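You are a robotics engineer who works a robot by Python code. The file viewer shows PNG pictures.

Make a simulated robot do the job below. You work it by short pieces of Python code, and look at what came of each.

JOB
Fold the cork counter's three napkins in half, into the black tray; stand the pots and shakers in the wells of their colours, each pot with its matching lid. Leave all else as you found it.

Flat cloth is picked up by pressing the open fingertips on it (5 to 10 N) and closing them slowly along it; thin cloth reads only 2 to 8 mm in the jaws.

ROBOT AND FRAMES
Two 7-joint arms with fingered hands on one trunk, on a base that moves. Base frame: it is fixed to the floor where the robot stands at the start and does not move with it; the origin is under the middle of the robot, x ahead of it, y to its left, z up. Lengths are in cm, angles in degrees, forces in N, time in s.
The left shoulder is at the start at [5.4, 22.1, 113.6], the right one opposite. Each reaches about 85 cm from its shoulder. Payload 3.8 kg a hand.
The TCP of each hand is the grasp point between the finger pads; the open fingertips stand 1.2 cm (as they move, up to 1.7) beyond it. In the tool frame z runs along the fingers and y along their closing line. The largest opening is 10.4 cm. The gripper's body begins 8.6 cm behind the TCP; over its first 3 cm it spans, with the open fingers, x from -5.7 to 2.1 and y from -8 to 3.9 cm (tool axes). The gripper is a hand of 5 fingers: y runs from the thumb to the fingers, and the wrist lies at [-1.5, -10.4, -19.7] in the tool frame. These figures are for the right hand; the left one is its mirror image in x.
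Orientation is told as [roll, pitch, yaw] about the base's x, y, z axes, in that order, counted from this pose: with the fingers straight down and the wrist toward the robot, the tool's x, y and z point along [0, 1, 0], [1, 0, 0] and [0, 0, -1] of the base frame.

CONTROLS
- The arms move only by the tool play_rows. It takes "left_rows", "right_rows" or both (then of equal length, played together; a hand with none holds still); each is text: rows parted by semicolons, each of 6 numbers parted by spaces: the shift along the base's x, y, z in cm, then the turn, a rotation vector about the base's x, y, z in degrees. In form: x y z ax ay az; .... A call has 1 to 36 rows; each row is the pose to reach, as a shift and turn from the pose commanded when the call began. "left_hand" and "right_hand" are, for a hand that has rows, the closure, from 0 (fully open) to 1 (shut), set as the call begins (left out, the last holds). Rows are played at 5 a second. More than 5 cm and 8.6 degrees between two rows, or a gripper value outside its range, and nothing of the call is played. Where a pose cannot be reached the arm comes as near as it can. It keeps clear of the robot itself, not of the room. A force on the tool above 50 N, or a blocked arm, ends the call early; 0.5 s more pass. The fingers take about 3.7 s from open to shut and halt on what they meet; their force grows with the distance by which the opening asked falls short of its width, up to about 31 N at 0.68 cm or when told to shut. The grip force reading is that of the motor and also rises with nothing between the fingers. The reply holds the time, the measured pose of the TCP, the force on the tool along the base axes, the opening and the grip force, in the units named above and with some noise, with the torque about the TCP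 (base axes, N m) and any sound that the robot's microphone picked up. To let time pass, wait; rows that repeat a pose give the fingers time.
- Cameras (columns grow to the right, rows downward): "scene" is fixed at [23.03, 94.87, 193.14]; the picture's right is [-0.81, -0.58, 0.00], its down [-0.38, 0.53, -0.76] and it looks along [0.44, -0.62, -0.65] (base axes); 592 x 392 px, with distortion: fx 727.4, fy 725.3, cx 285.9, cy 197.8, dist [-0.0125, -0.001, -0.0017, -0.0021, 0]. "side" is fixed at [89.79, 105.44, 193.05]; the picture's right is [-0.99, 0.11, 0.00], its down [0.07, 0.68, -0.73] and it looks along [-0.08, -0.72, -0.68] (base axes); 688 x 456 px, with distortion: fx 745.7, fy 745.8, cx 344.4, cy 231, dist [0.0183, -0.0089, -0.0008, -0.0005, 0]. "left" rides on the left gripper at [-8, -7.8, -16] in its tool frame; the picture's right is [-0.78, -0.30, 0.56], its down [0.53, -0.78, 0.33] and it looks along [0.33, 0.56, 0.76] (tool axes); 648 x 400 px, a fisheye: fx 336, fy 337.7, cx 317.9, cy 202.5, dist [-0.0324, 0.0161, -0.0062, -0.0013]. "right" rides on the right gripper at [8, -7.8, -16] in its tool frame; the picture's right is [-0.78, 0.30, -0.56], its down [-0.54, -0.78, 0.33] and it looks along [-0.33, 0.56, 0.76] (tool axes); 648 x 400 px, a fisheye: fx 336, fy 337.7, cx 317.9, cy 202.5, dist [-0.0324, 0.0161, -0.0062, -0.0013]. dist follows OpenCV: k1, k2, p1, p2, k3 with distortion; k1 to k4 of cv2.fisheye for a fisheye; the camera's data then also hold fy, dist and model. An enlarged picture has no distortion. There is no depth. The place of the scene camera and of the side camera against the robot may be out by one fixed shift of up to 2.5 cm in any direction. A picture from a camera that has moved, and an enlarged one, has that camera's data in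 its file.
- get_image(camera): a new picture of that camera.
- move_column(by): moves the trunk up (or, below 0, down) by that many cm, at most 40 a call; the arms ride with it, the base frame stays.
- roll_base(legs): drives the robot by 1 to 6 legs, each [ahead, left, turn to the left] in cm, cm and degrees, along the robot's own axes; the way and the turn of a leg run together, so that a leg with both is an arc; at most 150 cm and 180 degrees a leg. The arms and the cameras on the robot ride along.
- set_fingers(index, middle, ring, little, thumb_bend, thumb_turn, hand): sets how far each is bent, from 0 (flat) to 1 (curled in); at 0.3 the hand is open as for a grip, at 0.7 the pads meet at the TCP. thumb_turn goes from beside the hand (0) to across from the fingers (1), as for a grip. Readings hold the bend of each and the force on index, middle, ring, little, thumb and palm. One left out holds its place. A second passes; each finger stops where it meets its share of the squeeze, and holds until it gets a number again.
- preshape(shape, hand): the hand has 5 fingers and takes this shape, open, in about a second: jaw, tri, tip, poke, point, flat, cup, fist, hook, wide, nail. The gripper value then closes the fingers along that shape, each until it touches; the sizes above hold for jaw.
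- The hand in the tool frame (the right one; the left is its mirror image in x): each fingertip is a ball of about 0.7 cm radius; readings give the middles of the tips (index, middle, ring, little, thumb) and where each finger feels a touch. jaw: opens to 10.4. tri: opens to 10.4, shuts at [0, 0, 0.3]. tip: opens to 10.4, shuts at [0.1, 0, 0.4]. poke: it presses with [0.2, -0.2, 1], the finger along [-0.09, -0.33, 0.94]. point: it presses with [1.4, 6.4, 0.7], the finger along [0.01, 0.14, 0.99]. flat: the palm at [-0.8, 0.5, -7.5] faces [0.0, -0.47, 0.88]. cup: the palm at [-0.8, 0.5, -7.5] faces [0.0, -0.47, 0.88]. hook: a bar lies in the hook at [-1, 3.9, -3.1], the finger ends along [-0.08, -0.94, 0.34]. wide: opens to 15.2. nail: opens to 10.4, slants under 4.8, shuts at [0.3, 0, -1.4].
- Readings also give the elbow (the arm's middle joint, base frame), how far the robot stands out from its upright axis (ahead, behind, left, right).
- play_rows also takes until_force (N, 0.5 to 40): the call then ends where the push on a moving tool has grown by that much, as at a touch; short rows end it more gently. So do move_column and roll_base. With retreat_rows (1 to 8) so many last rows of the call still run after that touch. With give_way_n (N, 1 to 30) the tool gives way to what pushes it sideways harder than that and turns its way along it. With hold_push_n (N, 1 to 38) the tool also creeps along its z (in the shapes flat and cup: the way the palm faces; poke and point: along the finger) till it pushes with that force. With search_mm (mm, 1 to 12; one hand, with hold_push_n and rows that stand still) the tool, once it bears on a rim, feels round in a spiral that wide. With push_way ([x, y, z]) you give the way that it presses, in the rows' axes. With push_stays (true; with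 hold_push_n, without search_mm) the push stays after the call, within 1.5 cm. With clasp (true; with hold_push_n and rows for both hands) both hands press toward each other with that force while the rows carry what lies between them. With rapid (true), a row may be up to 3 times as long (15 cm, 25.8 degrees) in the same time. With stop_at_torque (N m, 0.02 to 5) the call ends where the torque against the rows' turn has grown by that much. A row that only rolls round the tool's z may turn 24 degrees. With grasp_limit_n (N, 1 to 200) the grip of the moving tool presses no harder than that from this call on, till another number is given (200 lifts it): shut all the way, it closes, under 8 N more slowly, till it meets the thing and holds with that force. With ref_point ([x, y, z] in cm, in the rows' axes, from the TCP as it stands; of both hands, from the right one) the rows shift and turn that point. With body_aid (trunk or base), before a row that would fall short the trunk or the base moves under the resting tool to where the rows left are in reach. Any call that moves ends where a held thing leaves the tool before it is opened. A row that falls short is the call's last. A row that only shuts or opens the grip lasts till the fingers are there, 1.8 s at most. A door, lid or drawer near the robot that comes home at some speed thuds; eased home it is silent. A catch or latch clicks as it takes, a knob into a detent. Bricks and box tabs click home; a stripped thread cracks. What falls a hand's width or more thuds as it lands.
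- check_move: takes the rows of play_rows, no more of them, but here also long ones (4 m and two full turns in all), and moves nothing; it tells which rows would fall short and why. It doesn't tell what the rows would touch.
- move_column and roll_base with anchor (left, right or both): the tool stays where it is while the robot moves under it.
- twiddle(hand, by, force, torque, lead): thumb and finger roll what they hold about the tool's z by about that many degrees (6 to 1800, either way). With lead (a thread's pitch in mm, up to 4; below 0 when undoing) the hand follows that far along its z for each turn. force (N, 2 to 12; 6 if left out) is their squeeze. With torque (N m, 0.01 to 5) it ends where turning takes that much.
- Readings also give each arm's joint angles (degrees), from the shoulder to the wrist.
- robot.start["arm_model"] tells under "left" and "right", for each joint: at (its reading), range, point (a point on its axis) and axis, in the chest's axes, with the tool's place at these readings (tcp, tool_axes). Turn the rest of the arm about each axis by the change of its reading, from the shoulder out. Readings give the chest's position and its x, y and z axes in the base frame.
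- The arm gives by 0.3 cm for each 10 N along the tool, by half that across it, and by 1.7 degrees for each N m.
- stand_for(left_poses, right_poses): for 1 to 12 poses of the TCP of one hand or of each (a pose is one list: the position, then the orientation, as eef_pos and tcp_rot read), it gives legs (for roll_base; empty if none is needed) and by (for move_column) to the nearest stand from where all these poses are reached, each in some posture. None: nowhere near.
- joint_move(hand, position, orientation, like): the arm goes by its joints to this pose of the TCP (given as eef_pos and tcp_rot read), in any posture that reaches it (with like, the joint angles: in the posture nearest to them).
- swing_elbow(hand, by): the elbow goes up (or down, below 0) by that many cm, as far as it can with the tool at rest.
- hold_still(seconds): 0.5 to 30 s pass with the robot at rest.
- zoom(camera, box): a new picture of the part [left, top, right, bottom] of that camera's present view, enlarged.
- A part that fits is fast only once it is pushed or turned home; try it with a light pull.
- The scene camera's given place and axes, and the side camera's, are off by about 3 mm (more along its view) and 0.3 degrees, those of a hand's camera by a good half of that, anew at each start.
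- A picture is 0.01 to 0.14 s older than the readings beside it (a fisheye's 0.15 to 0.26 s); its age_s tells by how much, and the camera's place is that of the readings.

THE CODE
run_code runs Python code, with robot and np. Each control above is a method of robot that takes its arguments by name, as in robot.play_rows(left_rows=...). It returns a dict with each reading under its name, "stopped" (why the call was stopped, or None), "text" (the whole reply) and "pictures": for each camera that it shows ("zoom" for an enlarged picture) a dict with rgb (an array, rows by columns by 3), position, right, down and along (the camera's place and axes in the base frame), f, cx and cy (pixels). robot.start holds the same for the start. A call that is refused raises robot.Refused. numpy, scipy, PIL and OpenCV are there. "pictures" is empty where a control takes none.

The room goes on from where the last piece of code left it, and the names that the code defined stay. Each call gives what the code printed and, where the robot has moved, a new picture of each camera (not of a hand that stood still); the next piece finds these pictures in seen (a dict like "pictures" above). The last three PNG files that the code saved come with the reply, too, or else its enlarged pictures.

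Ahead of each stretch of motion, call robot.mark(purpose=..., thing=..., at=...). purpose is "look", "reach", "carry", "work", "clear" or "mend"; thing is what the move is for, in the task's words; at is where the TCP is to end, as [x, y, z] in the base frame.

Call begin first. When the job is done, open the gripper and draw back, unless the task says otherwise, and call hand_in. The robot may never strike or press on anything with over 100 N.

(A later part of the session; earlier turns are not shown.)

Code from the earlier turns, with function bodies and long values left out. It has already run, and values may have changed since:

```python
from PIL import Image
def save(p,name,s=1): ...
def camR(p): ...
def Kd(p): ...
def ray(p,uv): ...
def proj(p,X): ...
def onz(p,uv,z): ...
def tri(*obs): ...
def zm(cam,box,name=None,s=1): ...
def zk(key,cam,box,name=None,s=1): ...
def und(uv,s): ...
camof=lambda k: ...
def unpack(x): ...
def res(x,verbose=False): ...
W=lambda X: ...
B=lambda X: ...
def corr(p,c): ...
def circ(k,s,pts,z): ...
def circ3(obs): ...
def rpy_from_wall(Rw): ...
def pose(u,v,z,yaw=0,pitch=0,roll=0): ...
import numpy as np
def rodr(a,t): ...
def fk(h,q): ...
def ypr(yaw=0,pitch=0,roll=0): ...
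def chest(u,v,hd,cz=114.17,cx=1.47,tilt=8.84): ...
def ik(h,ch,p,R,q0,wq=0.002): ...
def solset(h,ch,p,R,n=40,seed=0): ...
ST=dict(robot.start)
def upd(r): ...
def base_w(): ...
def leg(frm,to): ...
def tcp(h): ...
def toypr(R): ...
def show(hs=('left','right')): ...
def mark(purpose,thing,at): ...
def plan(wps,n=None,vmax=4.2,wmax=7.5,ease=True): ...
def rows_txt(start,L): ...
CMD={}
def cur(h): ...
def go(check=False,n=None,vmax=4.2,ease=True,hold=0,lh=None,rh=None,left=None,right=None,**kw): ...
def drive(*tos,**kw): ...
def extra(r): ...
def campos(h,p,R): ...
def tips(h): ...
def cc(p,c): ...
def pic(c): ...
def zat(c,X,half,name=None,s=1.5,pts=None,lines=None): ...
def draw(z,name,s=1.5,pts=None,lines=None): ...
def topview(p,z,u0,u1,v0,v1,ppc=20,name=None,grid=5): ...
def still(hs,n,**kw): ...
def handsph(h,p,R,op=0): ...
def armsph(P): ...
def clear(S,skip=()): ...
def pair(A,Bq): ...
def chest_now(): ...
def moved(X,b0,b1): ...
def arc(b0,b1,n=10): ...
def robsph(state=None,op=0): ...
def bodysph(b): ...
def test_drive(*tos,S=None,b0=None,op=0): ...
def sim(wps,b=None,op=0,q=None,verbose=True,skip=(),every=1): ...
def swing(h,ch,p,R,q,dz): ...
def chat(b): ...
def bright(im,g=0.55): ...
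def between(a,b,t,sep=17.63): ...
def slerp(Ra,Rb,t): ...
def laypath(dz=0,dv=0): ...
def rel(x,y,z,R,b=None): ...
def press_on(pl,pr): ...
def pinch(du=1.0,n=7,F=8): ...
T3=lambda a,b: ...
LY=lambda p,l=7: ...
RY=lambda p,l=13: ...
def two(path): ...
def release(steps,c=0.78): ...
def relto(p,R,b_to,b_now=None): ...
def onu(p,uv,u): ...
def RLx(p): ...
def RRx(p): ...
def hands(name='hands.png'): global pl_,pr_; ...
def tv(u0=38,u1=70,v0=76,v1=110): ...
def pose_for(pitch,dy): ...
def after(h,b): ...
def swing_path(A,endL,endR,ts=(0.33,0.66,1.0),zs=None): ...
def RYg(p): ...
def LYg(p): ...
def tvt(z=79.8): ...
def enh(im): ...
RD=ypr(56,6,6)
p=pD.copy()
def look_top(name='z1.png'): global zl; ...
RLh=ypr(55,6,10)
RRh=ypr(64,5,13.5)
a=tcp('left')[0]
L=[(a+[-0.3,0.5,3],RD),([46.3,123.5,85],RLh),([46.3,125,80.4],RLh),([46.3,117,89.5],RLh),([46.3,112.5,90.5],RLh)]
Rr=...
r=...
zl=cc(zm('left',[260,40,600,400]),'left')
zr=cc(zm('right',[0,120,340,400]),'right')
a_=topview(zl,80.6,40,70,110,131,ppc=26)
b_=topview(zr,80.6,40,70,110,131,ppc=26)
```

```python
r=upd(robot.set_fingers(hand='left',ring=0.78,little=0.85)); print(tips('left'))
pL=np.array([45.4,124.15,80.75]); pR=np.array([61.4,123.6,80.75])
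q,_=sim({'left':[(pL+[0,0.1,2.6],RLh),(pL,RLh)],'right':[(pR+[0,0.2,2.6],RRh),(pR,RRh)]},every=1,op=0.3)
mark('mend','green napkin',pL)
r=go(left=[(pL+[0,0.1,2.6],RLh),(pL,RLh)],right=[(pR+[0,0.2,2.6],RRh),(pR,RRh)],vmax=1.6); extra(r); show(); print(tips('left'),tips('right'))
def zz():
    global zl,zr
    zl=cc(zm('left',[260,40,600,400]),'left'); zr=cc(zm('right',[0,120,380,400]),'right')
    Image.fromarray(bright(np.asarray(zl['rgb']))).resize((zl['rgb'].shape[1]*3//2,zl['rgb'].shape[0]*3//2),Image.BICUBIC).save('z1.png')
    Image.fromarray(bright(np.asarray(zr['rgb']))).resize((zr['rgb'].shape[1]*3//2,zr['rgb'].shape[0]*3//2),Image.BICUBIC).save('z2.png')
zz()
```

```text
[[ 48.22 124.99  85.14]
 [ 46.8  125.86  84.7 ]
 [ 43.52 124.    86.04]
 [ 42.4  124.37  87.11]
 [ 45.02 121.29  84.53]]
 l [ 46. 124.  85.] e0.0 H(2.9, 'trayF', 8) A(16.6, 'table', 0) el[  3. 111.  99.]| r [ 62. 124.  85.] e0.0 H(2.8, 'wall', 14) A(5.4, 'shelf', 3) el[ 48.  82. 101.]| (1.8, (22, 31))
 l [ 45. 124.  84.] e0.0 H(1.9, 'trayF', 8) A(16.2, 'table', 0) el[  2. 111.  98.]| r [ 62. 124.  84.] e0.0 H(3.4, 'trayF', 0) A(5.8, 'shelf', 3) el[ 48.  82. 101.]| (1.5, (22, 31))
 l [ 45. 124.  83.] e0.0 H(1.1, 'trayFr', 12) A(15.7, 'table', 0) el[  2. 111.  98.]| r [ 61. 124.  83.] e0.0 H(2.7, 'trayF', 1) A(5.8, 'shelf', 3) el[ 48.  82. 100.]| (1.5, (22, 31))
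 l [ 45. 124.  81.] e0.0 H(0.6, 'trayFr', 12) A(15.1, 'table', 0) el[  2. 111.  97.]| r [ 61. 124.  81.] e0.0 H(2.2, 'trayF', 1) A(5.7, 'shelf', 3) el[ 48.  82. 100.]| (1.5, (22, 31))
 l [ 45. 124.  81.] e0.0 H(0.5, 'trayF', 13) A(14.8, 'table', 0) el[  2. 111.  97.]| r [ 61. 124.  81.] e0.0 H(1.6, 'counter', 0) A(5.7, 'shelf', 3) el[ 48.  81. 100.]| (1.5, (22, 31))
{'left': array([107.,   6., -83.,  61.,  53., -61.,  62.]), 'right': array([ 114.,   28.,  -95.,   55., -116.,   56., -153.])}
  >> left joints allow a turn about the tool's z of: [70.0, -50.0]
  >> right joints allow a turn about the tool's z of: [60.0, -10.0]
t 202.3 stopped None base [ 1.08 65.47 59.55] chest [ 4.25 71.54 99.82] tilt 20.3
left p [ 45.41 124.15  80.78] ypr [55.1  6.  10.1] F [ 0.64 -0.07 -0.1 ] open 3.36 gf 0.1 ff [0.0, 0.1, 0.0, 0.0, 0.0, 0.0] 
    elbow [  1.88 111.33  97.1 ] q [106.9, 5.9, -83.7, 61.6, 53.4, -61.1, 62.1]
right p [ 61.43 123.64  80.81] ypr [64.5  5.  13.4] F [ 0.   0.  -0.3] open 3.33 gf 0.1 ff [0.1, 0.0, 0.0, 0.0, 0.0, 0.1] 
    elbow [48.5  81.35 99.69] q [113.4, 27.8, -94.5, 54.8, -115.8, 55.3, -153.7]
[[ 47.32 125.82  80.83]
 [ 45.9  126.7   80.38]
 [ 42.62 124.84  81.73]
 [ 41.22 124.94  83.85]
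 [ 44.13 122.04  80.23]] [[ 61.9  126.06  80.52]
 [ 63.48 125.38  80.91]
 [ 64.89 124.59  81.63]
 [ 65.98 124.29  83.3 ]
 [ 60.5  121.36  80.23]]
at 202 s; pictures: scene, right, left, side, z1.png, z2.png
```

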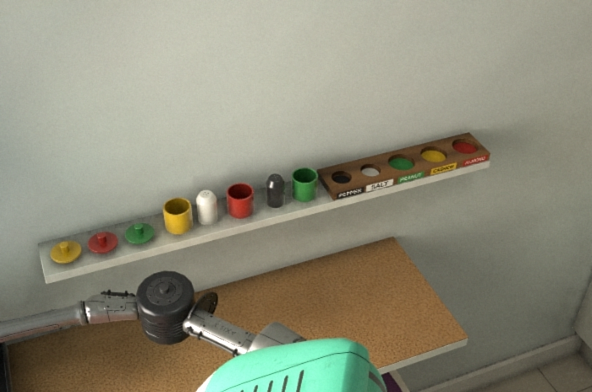

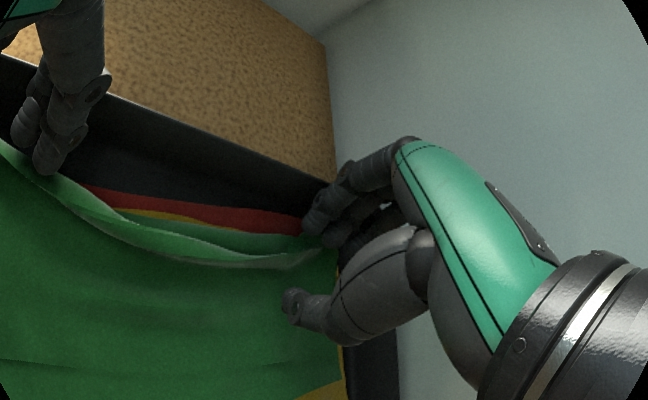

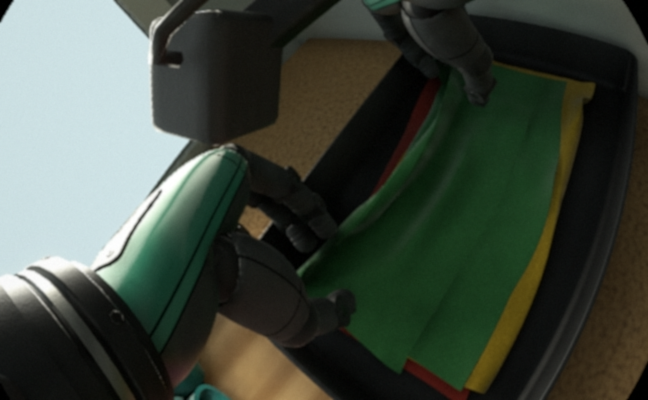

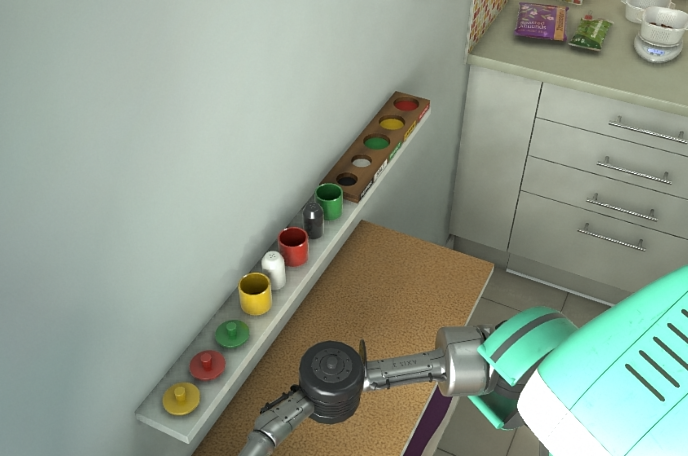

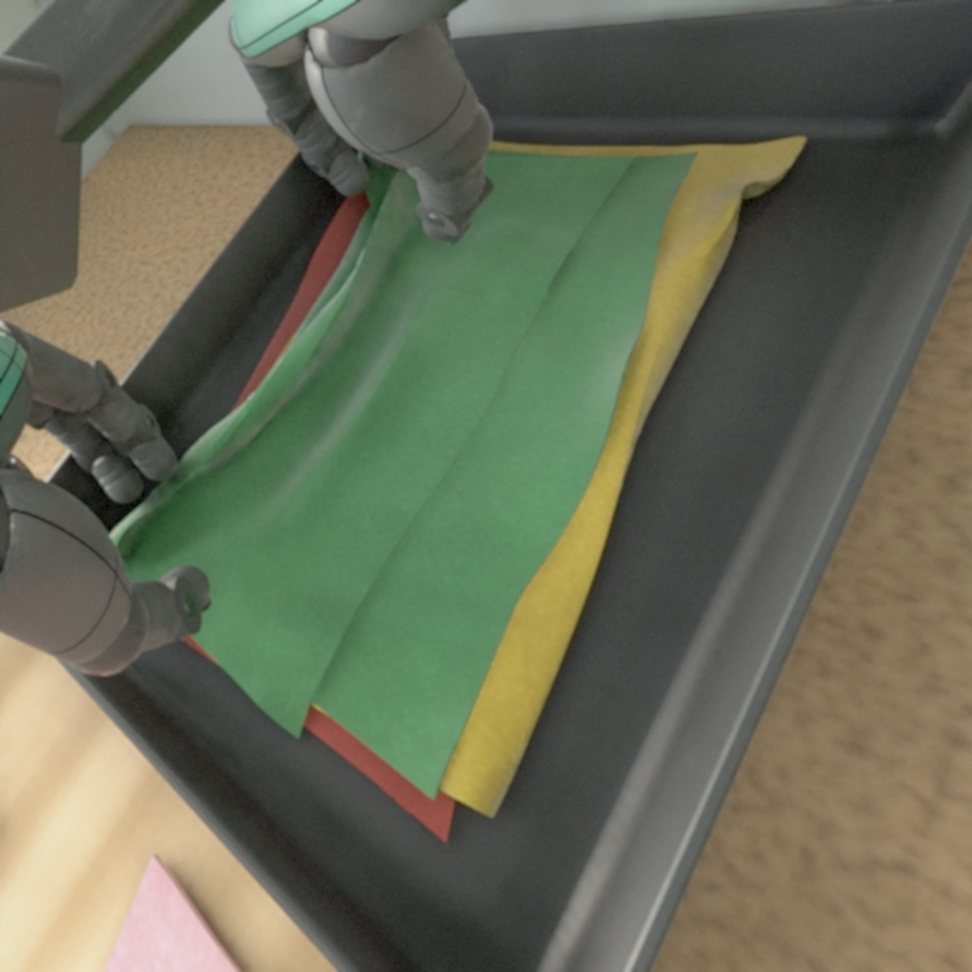

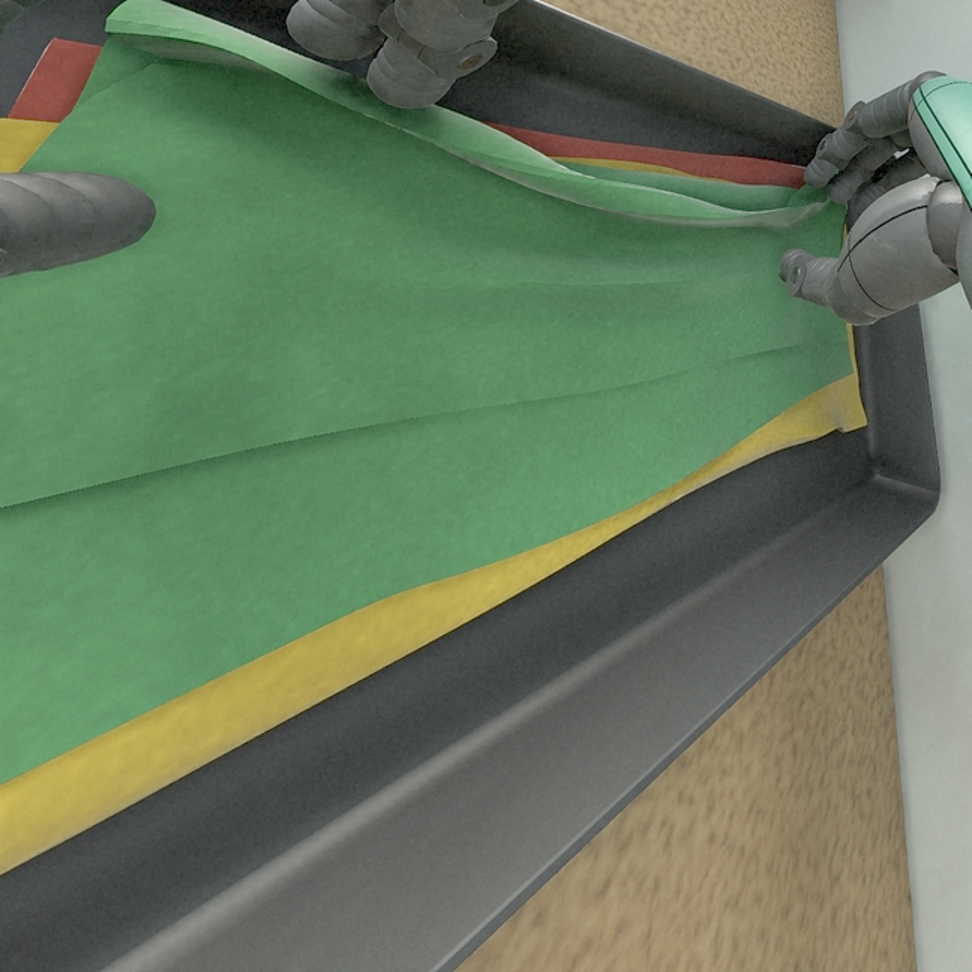

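```python
pL=np.array([45.4,124.5,80.05]); pR=np.array([61.4,123.8,80.05])
r=go(left=[(pL,RLh)],right=[(pR,RRh)],n=2); print(W(ST['left_force']),W(ST['right_force']))
mark('work','green napkin',pL)
r=still(('left','right'),2,left_hand=1,right_hand=1); extra(r); show(); print(tips('left'),tips('right'))
zz()
```

```text
[ 0.41 -0.09  0.4 ] [ 0.19 -0.11 -0.2 ]
  >> left joints allow a turn about the tool's z of: [70.0, -40.0]
  >> right joints allow a turn about the tool's z of: [60.0, -10.0]
t 205.9 stopped None base [ 1.08 65.47 59.55] chest [ 4.24 71.54 99.83] tilt 20.3
left p [ 45.44 124.48  80.11] ypr [55.1  6.  10.1] F [ 0.64 -0.07  0.6 ] open 0.0 gf 31.1 ff [0.0, 0.0, 0.0, 0.1, 0.0, 0.0] 
    elbow [  1.99 111.16  96.73] q [106.3, 5.6, -83.8, 60.6, 53.0, -60.2, 61.7]
right p [ 61.42 123.81  80.13] ypr [64.6  5.  13.4] F [ 0.08  0.05 -0.2 ] open 0.0 gf 30.5 ff [0.0, 0.1, 0.0, 0.1, 0.0, 0.0] 
    elbow [48.32 81.61 99.41] q [112.8, 27.3, -94.6, 53.9, -115.9, 54.6, -153.7]
[[ 46.21 124.34  79.9 ]
 [ 44.62 125.07  79.6 ]
 [ 43.18 126.07  79.56]
 [ 41.86 127.05  80.54]
 [ 45.56 124.69  79.91]] [[ 61.28 124.62  79.51]
 [ 62.39 123.14  80.06]
 [ 63.88 122.72  80.63]
 [ 65.03 122.03  82.26]
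 [ 61.47 123.63  79.96]]
at 206 s; pictures: scene, right, left, side, z1.png, z2.png
```

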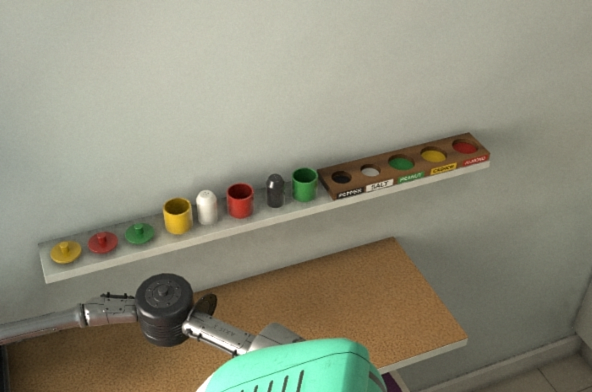

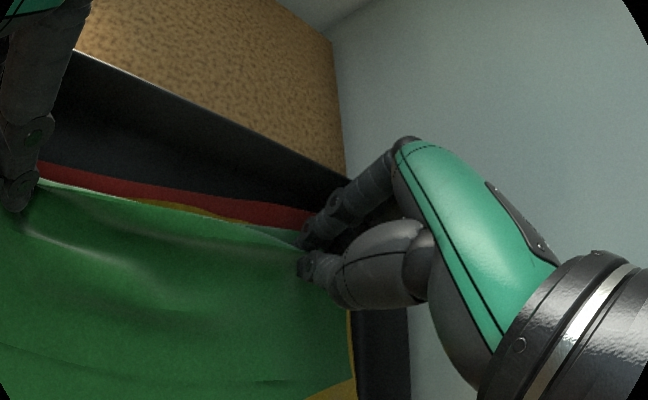

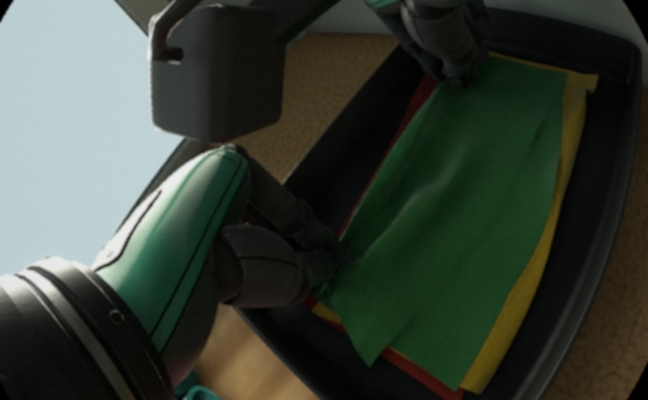

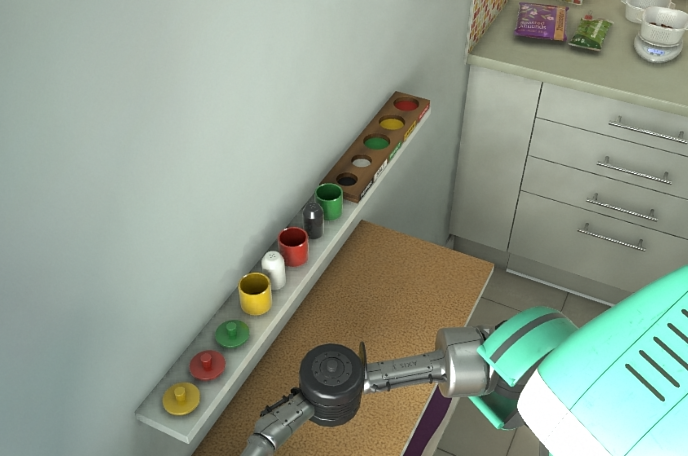

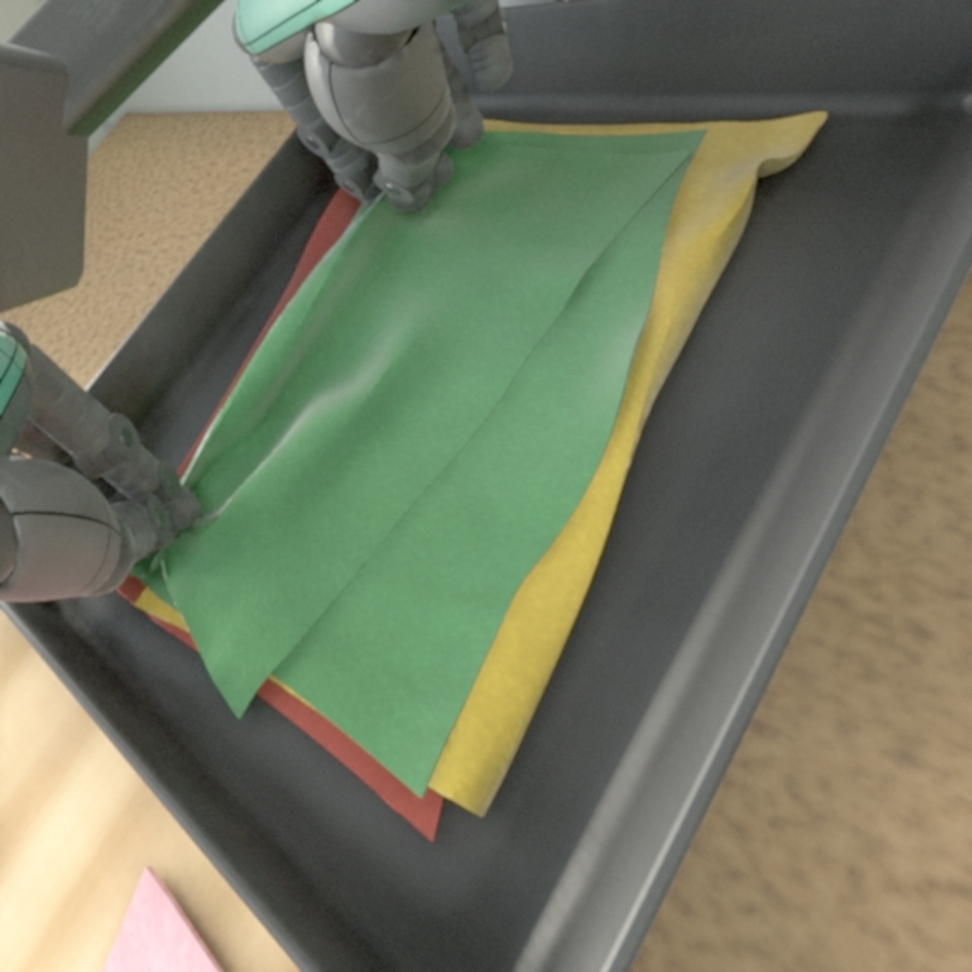

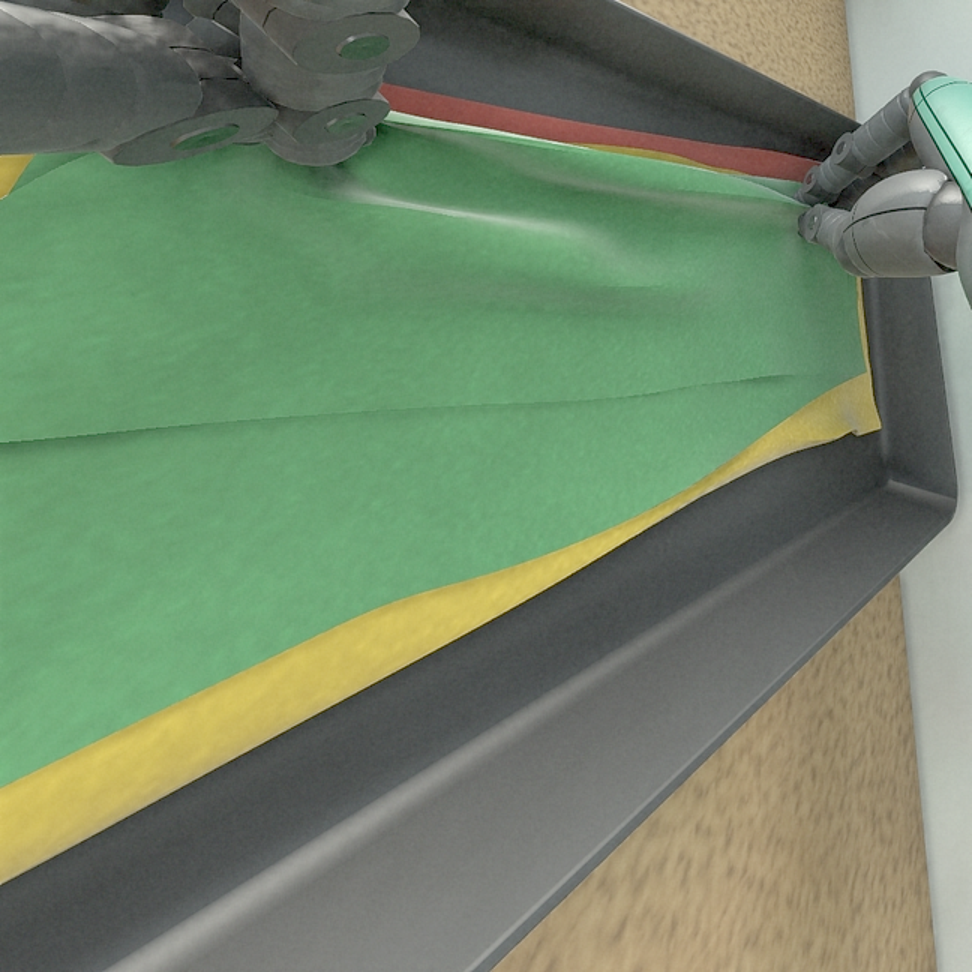

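```python
a,b=tcp('left')[0],tcp('right')[0]
L=[(a+[0.2,-0.3,0.6],RLh),(a+[1.2,-4.4,0.9],RLh)]; Rr=[(b+[0.1,0,0.4],RRh),(b+[0.7,-0.3,0.6],RRh)]
q,_=sim({'left':L,'right':Rr},every=1)
mark('work','green napkin',L[-1][0])
r=go(left=L,right=Rr,vmax=1.0); extra(r); show()
zz()
a_=topview(zl,79.2,40,70,110,131,ppc=26); b_=topview(zr,79.2,40,70,110,131,ppc=26)
Image.fromarray(bright(np.hstack([a_,b_]))).save('tv.png')
```

```text
l [ 46. 124.  81.] e0.0 H(0.5, 'trayF', 13) A(15.0, 'table', 0) el[  2. 111.  97.]| r [ 62. 124.  81.] e0.0 H(1.4, 'counter', 0) A(5.7, 'shelf', 3) el[ 48.  82. 100.]| (1.3, (22, 31))
 l [ 46. 123.  81.] e0.0 H(1.2, 'trayFr', 12) A(15.1, 'table', 0) el[  3. 111.  97.]| r [ 62. 124.  81.] e0.0 H(1.5, 'counter', 0) A(5.6, 'shelf', 3) el[ 48.  82. 100.]| (0.8, (19, 31))
 l [ 47. 121.  81.] e0.0 H(1.6, 'trayFr', 12) A(15.2, 'table', 0) el[  3. 111.  97.]| r [ 62. 124.  81.] e0.0 H(1.6, 'counter', 0) A(5.4, 'shelf', 3) el[ 48.  82. 100.]| (0.2, (19, 31))
 l [ 47. 120.  81.] e0.0 H(1.7, 'trayFr', 12) A(15.2, 'table', 0) el[  3. 111.  97.]| r [ 62. 124.  81.] e0.0 H(1.6, 'counter', 0) A(5.3, 'shelf', 3) el[ 48.  81. 100.]| (0.2, (19, 31))
{'left': array([107.,   4., -84.,  66.,  51., -64.,  68.]), 'right': array([ 113.,   27.,  -94.,   53., -115.,   55., -155.])}
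  >> left joints allow a turn about the tool's z of: [80.0, -50.0]
  >> right joints allow a turn about the tool's z of: [60.0, -10.0]
t 208.0 stopped None base [ 1.08 65.47 59.55] chest [ 4.3  71.63 99.69] tilt 20.5
left p [ 46.65 120.06  81.05] ypr [55.1  6.  10.1] F [0.22 0.02 0.  ] open 0.0 gf 10.6 ff [0.1, 0.0, 0.0, 0.0, 0.0, 0.1] 
    elbow [  2.8  110.83  97.49] q [108.2, 4.0, -85.3, 65.9, 52.1, -64.2, 68.4]
right p [ 62.11 123.57  80.79] ypr [64.6  5.  13.4] F [-0.25 -0.16 -0.3 ] open 0.0 gf 30.9 ff [0.1, 0.1, 0.1, 0.0, 0.0, 0.0] 
    elbow [48.5  81.36 99.6 ] q [113.5, 27.9, -94.1, 53.6, -115.2, 55.0, -155.2]
at 208 s; pictures: scene, right, left, side, z1.png, z2.png, tv.png
```

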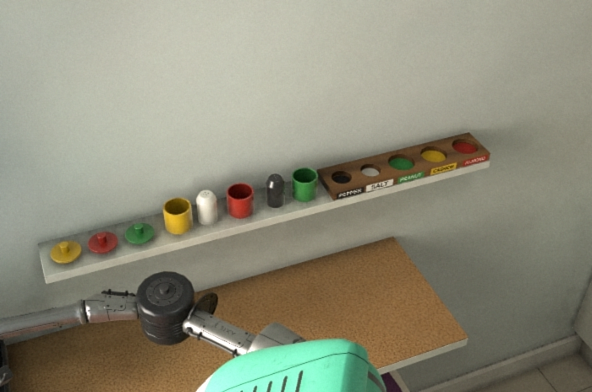

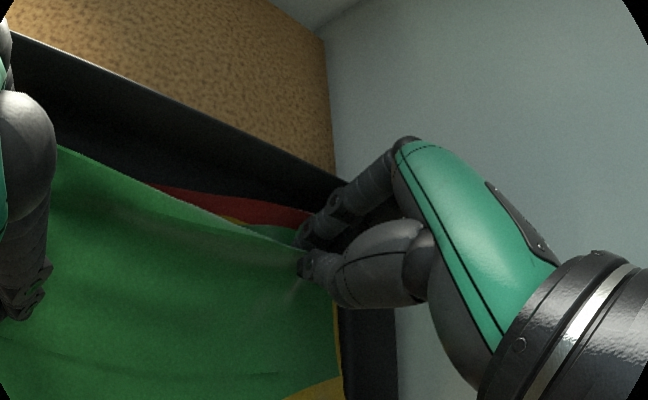

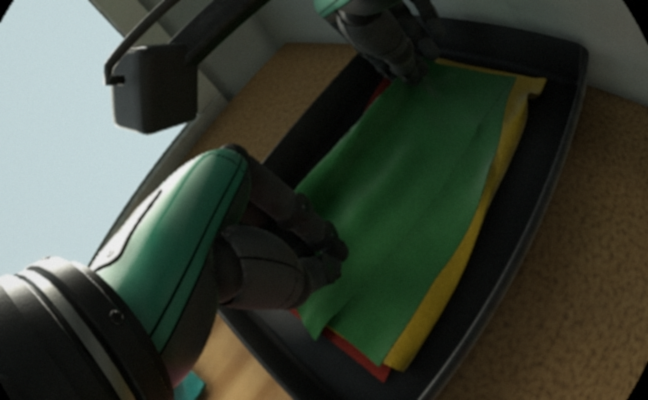

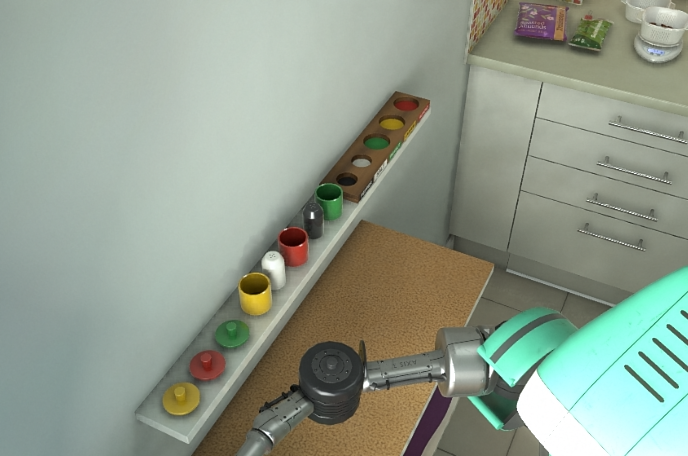

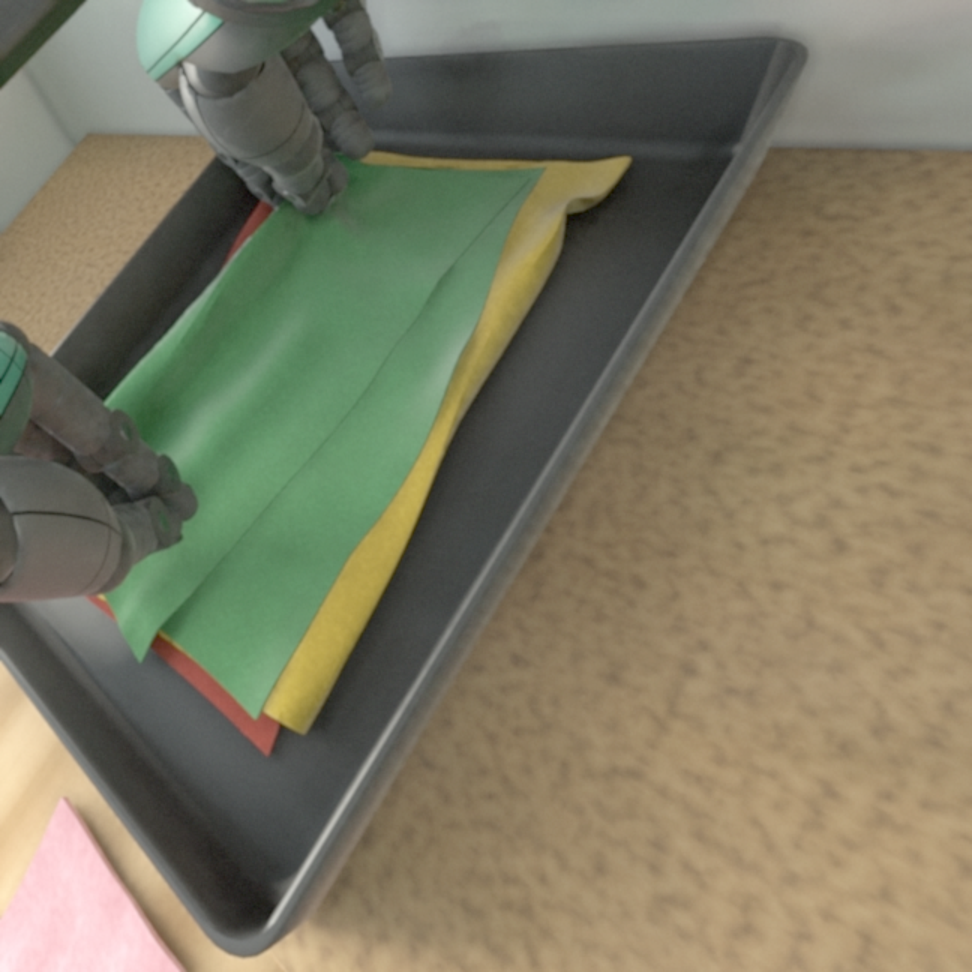

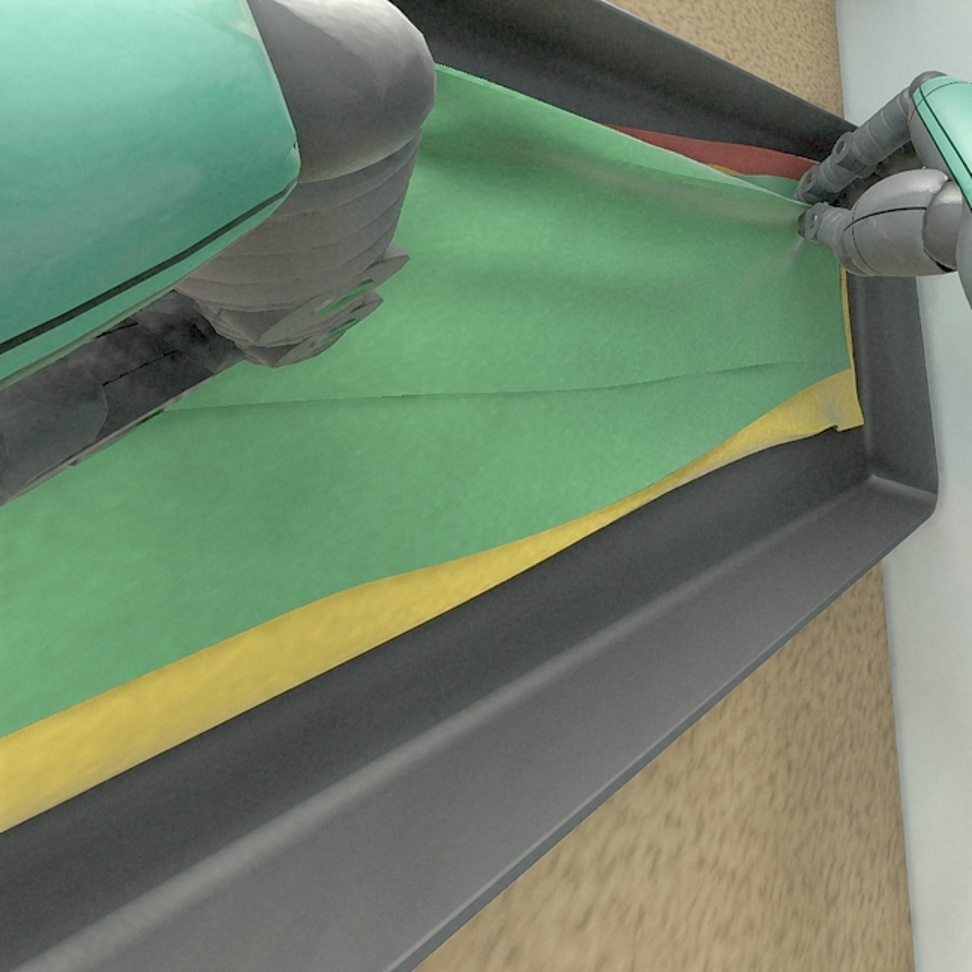

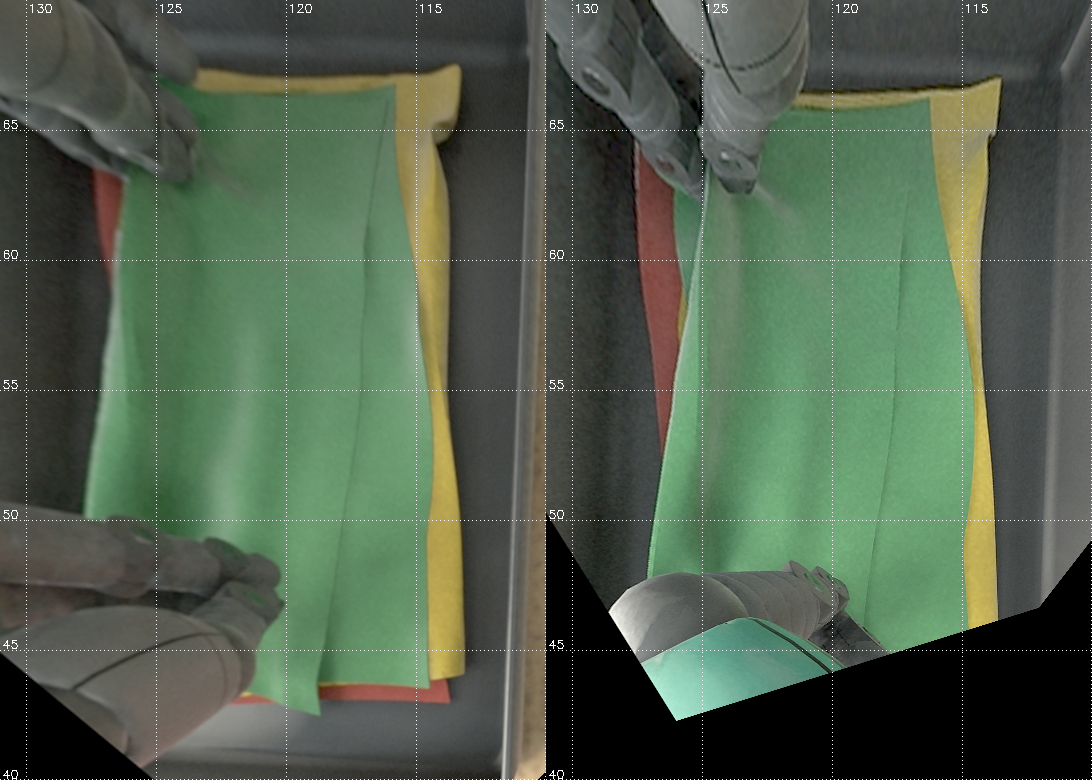

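```python
a,b=tcp('left')[0],tcp('right')[0]; CMD.clear()
RLk=ypr(58,6,8)
L=[(a+[-0.3,0.3,0.8],RLh),(a+[-0.5,1.0,1.8],RLh),(a+[-0.3,1.8,3],RLh),([47.5,122.8,84.6],RLh),([49,123.2,84.6],RLk)]
Rr=[(b+[0,0.4,0.2],RRh),(b+[0,1.0,1.0],RRh),(b+[0,1.4,3.5],RRh),([62.2,123.8,89],RYg(7)),([62.3,122.5,95.5],RYg(10))]
q,_=sim({'left':L,'right':Rr},every=1,op=0.2)
mark('mend','green napkin',L[-1][0])
(pl0,Rl0),(pr0,Rr0)=cur('left'),cur('right')
ix=[0,0,1,2,3,3,4]
rowsL=[L[0],L[0],L[1],L[2],([47,122.3,84.4],RLh),L[3],([48.3,123,84.6],slerp(RLh,RLk,0.5)),L[4],L[4]]
rowsR=[(b+[0,0.2,0],RRh),Rr[0],Rr[1],(b+[0,1.3,2.2],RRh),(b+[0,1.3,4.6],RRh),Rr[3],([62.3,123,92.8],RYg(9)),Rr[4],Rr[4]]
r=upd(robot.play_rows(left_rows=rows_txt((pl0,Rl0),rowsL),right_rows=rows_txt((pr0,Rr0),rowsR),left_hand=0.66,right_hand=0.72)); CMD.clear(); extra(r); show(); print(tips('left'))
zl=cc(zm('left',[260,40,600,400]),'left'); zr=cc(zm('right',[0,140,300,400]),'right')
Image.fromarray(bright(np.asarray(zl['rgb']))).resize((zl['rgb'].shape[1]*3//2,zl['rgb'].shape[0]*3//2),Image.BICUBIC).save('z1.png')
Image.fromarray(bright(np.asarray(zr['rgb']))).resize((zr['rgb'].shape[1]*3//2,zr['rgb'].shape[0]*3//2),Image.BICUBIC).save('z2.png')
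a_=topview(zl,79.2,40,70,110,131,ppc=26); b_=topview(zr,79.2,40,70,110,131,ppc=26)
Image.fromarray(bright(np.hstack([a_,b_]))).save('tv.png'); print(zl['position'],zr['position'])
```

```text
l [ 46. 120.  82.] e0.0 H(1.5, 'trayFr', 12) A(15.8, 'table', 0) el[  3. 111.  98.]| r [ 62. 124.  81.] e0.0 H(1.8, 'trayF', 1) A(5.5, 'shelf', 3) el[ 48.  82. 100.]| (0.1, (19, 31))
 l [ 46. 121.  83.] e0.0 H(1.9, 'trayFr', 12) A(16.4, 'table', 0) el[  2. 111.  98.]| r [ 62. 125.  82.] e0.0 H(1.8, 'trayF', 1) A(5.9, 'shelf', 3) el[ 47.  83. 100.]| (0.1, (19, 31))
 l [ 46. 122.  84.] e0.0 H(2.7, 'trayFr', 12) A(16.8, 'table', 0) el[  3. 111.  99.]| r [ 62. 125.  84.] e0.0 H(2.7, 'trayF', 0) A(6.2, 'shelf', 3) el[ 47.  83. 101.]| (0.9, (19, 31))
 l [ 47. 122.  84.] e0.0 H(3.2, 'trayFr', 12) A(16.9, 'table', 0) el[  3. 111.  99.]| r [ 62. 125.  87.] e0.0 H(3.0, 'wall', 14) A(6.1, 'shelf', 3) el[ 47.  83. 102.]| (1.9, (22, 31))
 l [ 47. 123.  85.] e0.0 H(3.5, 'trayF', 12) A(17.1, 'table', 0) el[  4. 110.  99.]| r [ 62. 124.  89.] e0.0 H(3.0, 'wall', 14) A(6.1, 'shelf', 3) el[ 48.  82. 103.]| (2.7, (22, 31))
 l [ 48. 123.  85.] e0.0 H(3.4, 'trayF', 12) A(17.1, 'table', 0) el[  5. 110.  99.]| r [ 62. 123.  91.] e0.0 H(3.0, 'wall', 14) A(6.5, 'shelf', 3) el[ 48.  81. 103.]| (3.1, (29, 31))
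 l [ 48. 123.  85.] e0.0 H(3.3, 'trayF', 8) A(17.3, 'table', 0) el[  6. 109.  99.]| r [ 62. 123.  93.] e0.0 H(3.0, 'wall', 14) A(6.8, 'shelf', 0) el[ 49.  80. 104.]| (3.1, (30, 31))
 l [ 49. 123.  85.] e0.0 H(3.3, 'trayF', 8) A(17.5, 'table', 0) el[  6. 108.  99.]| r [ 62. 123.  95.] e0.0 H(3.0, 'wall', 14) A(6.8, 'shelf', 0) el[ 49.  80. 105.]| (3.0, (30, 31))
 l [ 49. 123.  85.] e0.0 H(3.3, 'trayF', 8) A(17.6, 'table', 0) el[  7. 108. 100.]| r [ 62. 122.  96.] e0.0 H(3.0, 'wall', 14) A(6.8, 'shelf', 0) el[ 49.  80. 105.]| (3.0, (30, 31))
{'left': array([112.,  -6., -84.,  46.,  56., -64.,  60.]), 'right': array([ 125.,   30.,  -90.,   56., -111.,   63., -160.])}
  >> left joints allow a turn about the tool's z of: [60.0, -20.0]
  >> right joints allow a turn about the tool's z of: [60.0, 0.0]
t 210.5 stopped None base [ 1.08 65.47 59.55] chest [ 4.3  71.63 99.69] tilt 20.5
left p [ 49.06 123.17  84.61] ypr [57.9  6.1  7.7] F [0. 0. 0.] open 3.6 gf 0.0 ff [0.1, 0.0, 0.0, 0.0, 0.1, 0.1] 
    elbow [  7.05 107.54  99.53] q [111.9, -6.6, -82.5, 45.6, 54.9, -64.7, 59.0]
right p [ 62.34 122.43  95.53] ypr [63.8  9.9 13.3] F [-0.25 -0.16 -0.2 ] open 3.07 gf 0.1 ff [0.0, 0.1, 0.0, 0.0, 0.0, 0.1] 
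    elbow [ 48.71  79.72 105.1 ] q [125.1, 30.1, -89.6, 55.9, -111.8, 63.6, -160.1]
[[ 50.83 124.92  84.5 ]
 [ 49.5  125.9   84.34]
 [ 48.08 126.87  84.54]
 [ 46.64 127.62  85.49]
 [ 47.73 120.9   84.08]]
[ 49.18 111.92 100.76] [ 47.69 118.05 107.82]
at 210 s; pictures: scene, right, left, side, z1.png, z2.png, tv.png
```

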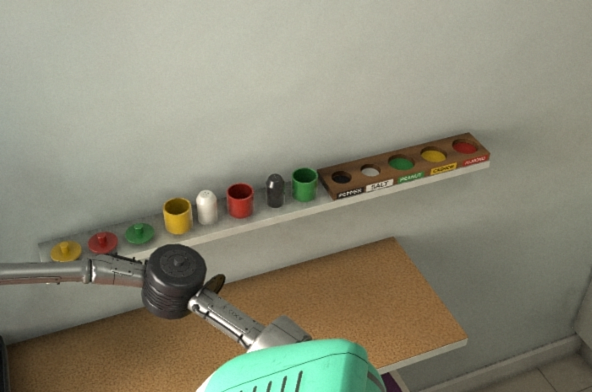

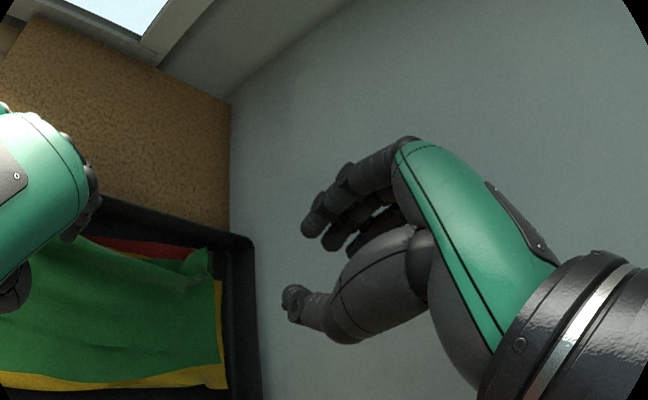

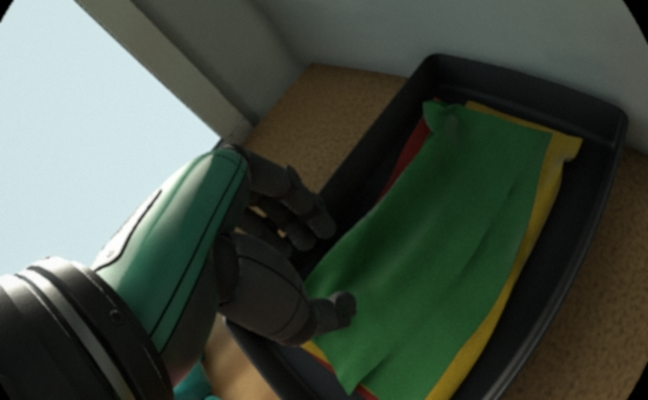

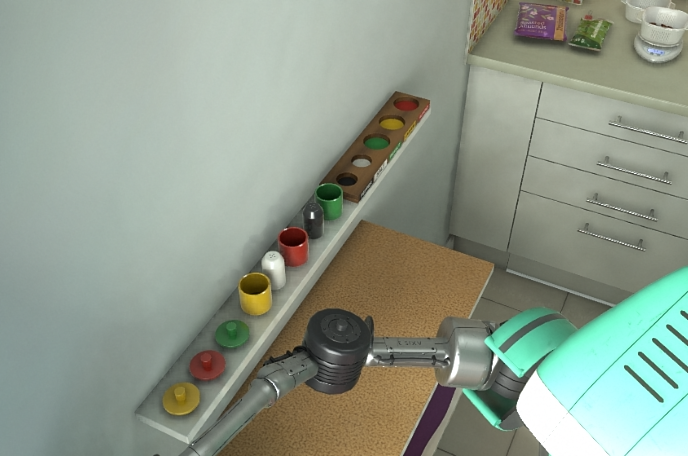

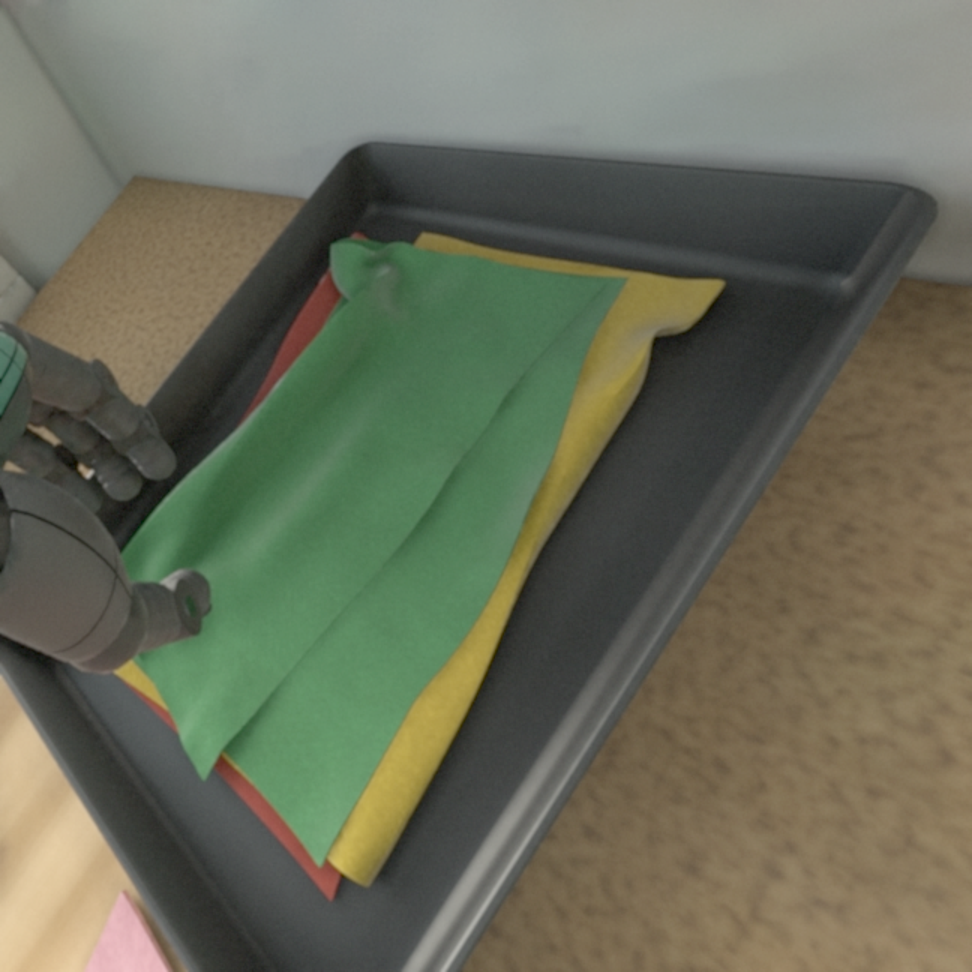

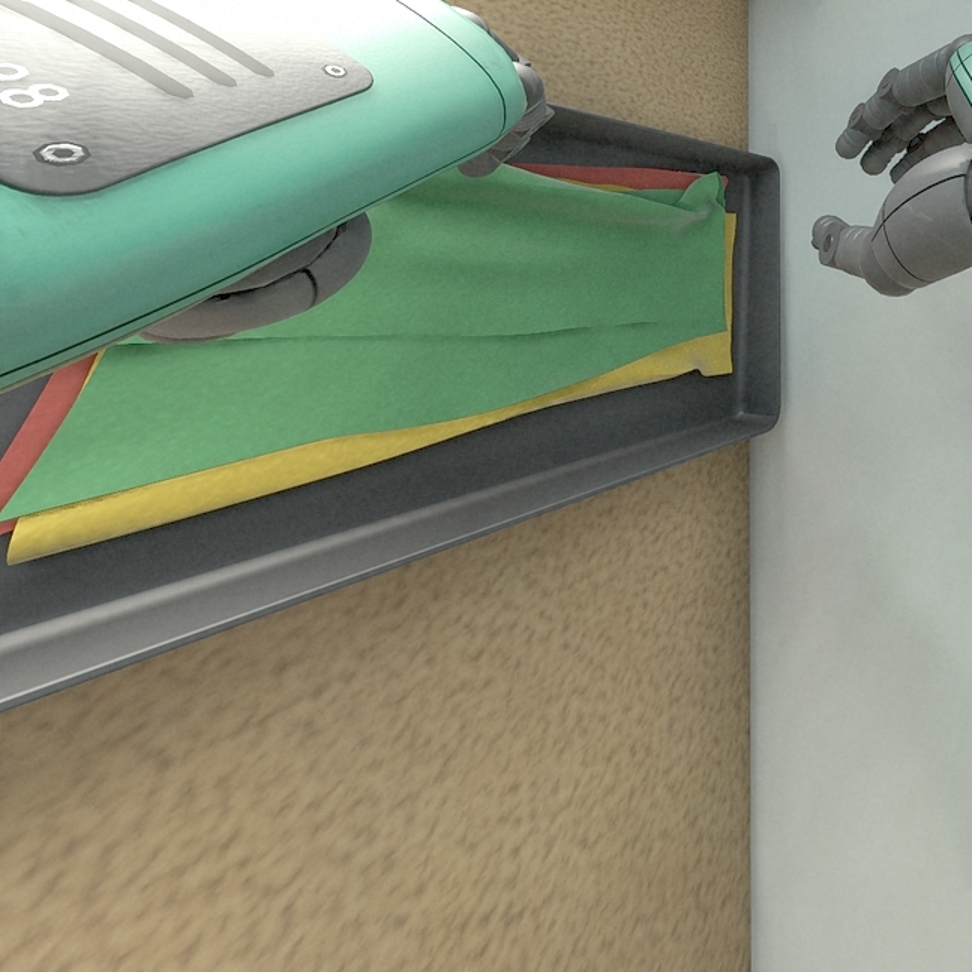

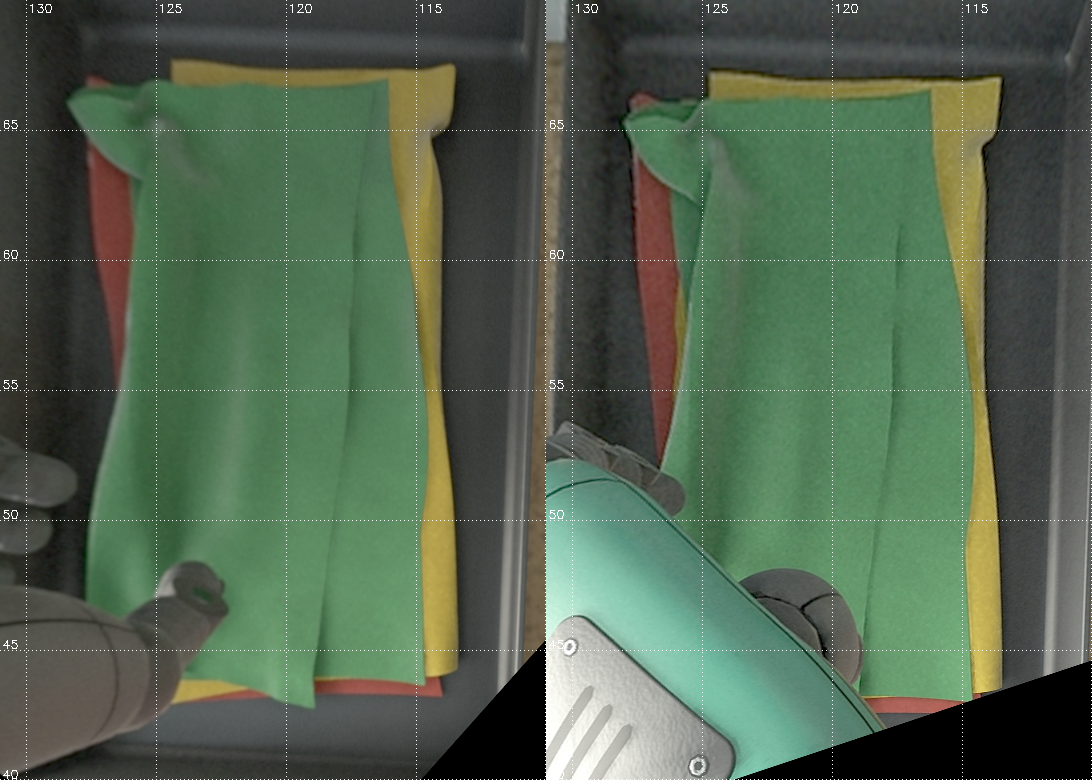

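```python
r=upd(robot.preshape(shape='tip',hand='left')); extra(r); print(ST['left_fingertips'],ST['left_bend'],ST['left_opening']); print(tips('left'))
pl_=cc(zm('left',[200,20,560,400]),'left')
a_=topview(pl_,82,40,70,120,132,ppc=26,grid=1); b_=topview(pl_,78.3,40,70,120,132,ppc=26,grid=1); c_=topview(pl_,80.2,40,70,120,132,ppc=26,grid=1)
Image.fromarray(bright(np.hstack([a_,b_,c_]),0.45)).save('tv.png')
Image.fromarray(bright(np.asarray(pl_['rgb']))).resize((pl_['rgb'].shape[1]*3//2,pl_['rgb'].shape[0]*3//2),Image.BICUBIC).save('z1.png')
```

```text
[[0.09, 5.77, 0.18], [0.92, -0.46, -4.38], [2.41, -0.6, -5.1], [3.68, -0.86, -5.75], [0.02, -5.9, 0.26]] [0.31, 0.91, 0.93, 0.93, 0.34, 0.98] 9.25
[[ 51.98 128.11  85.01]
 [ 47.3  123.16  88.75]
 [ 45.85 123.81  89.24]
 [ 44.54 124.24  89.69]
 [ 46.03 118.15  83.72]]
at 211 s; pictures: scene, left, side, tv.png, z1.png
```

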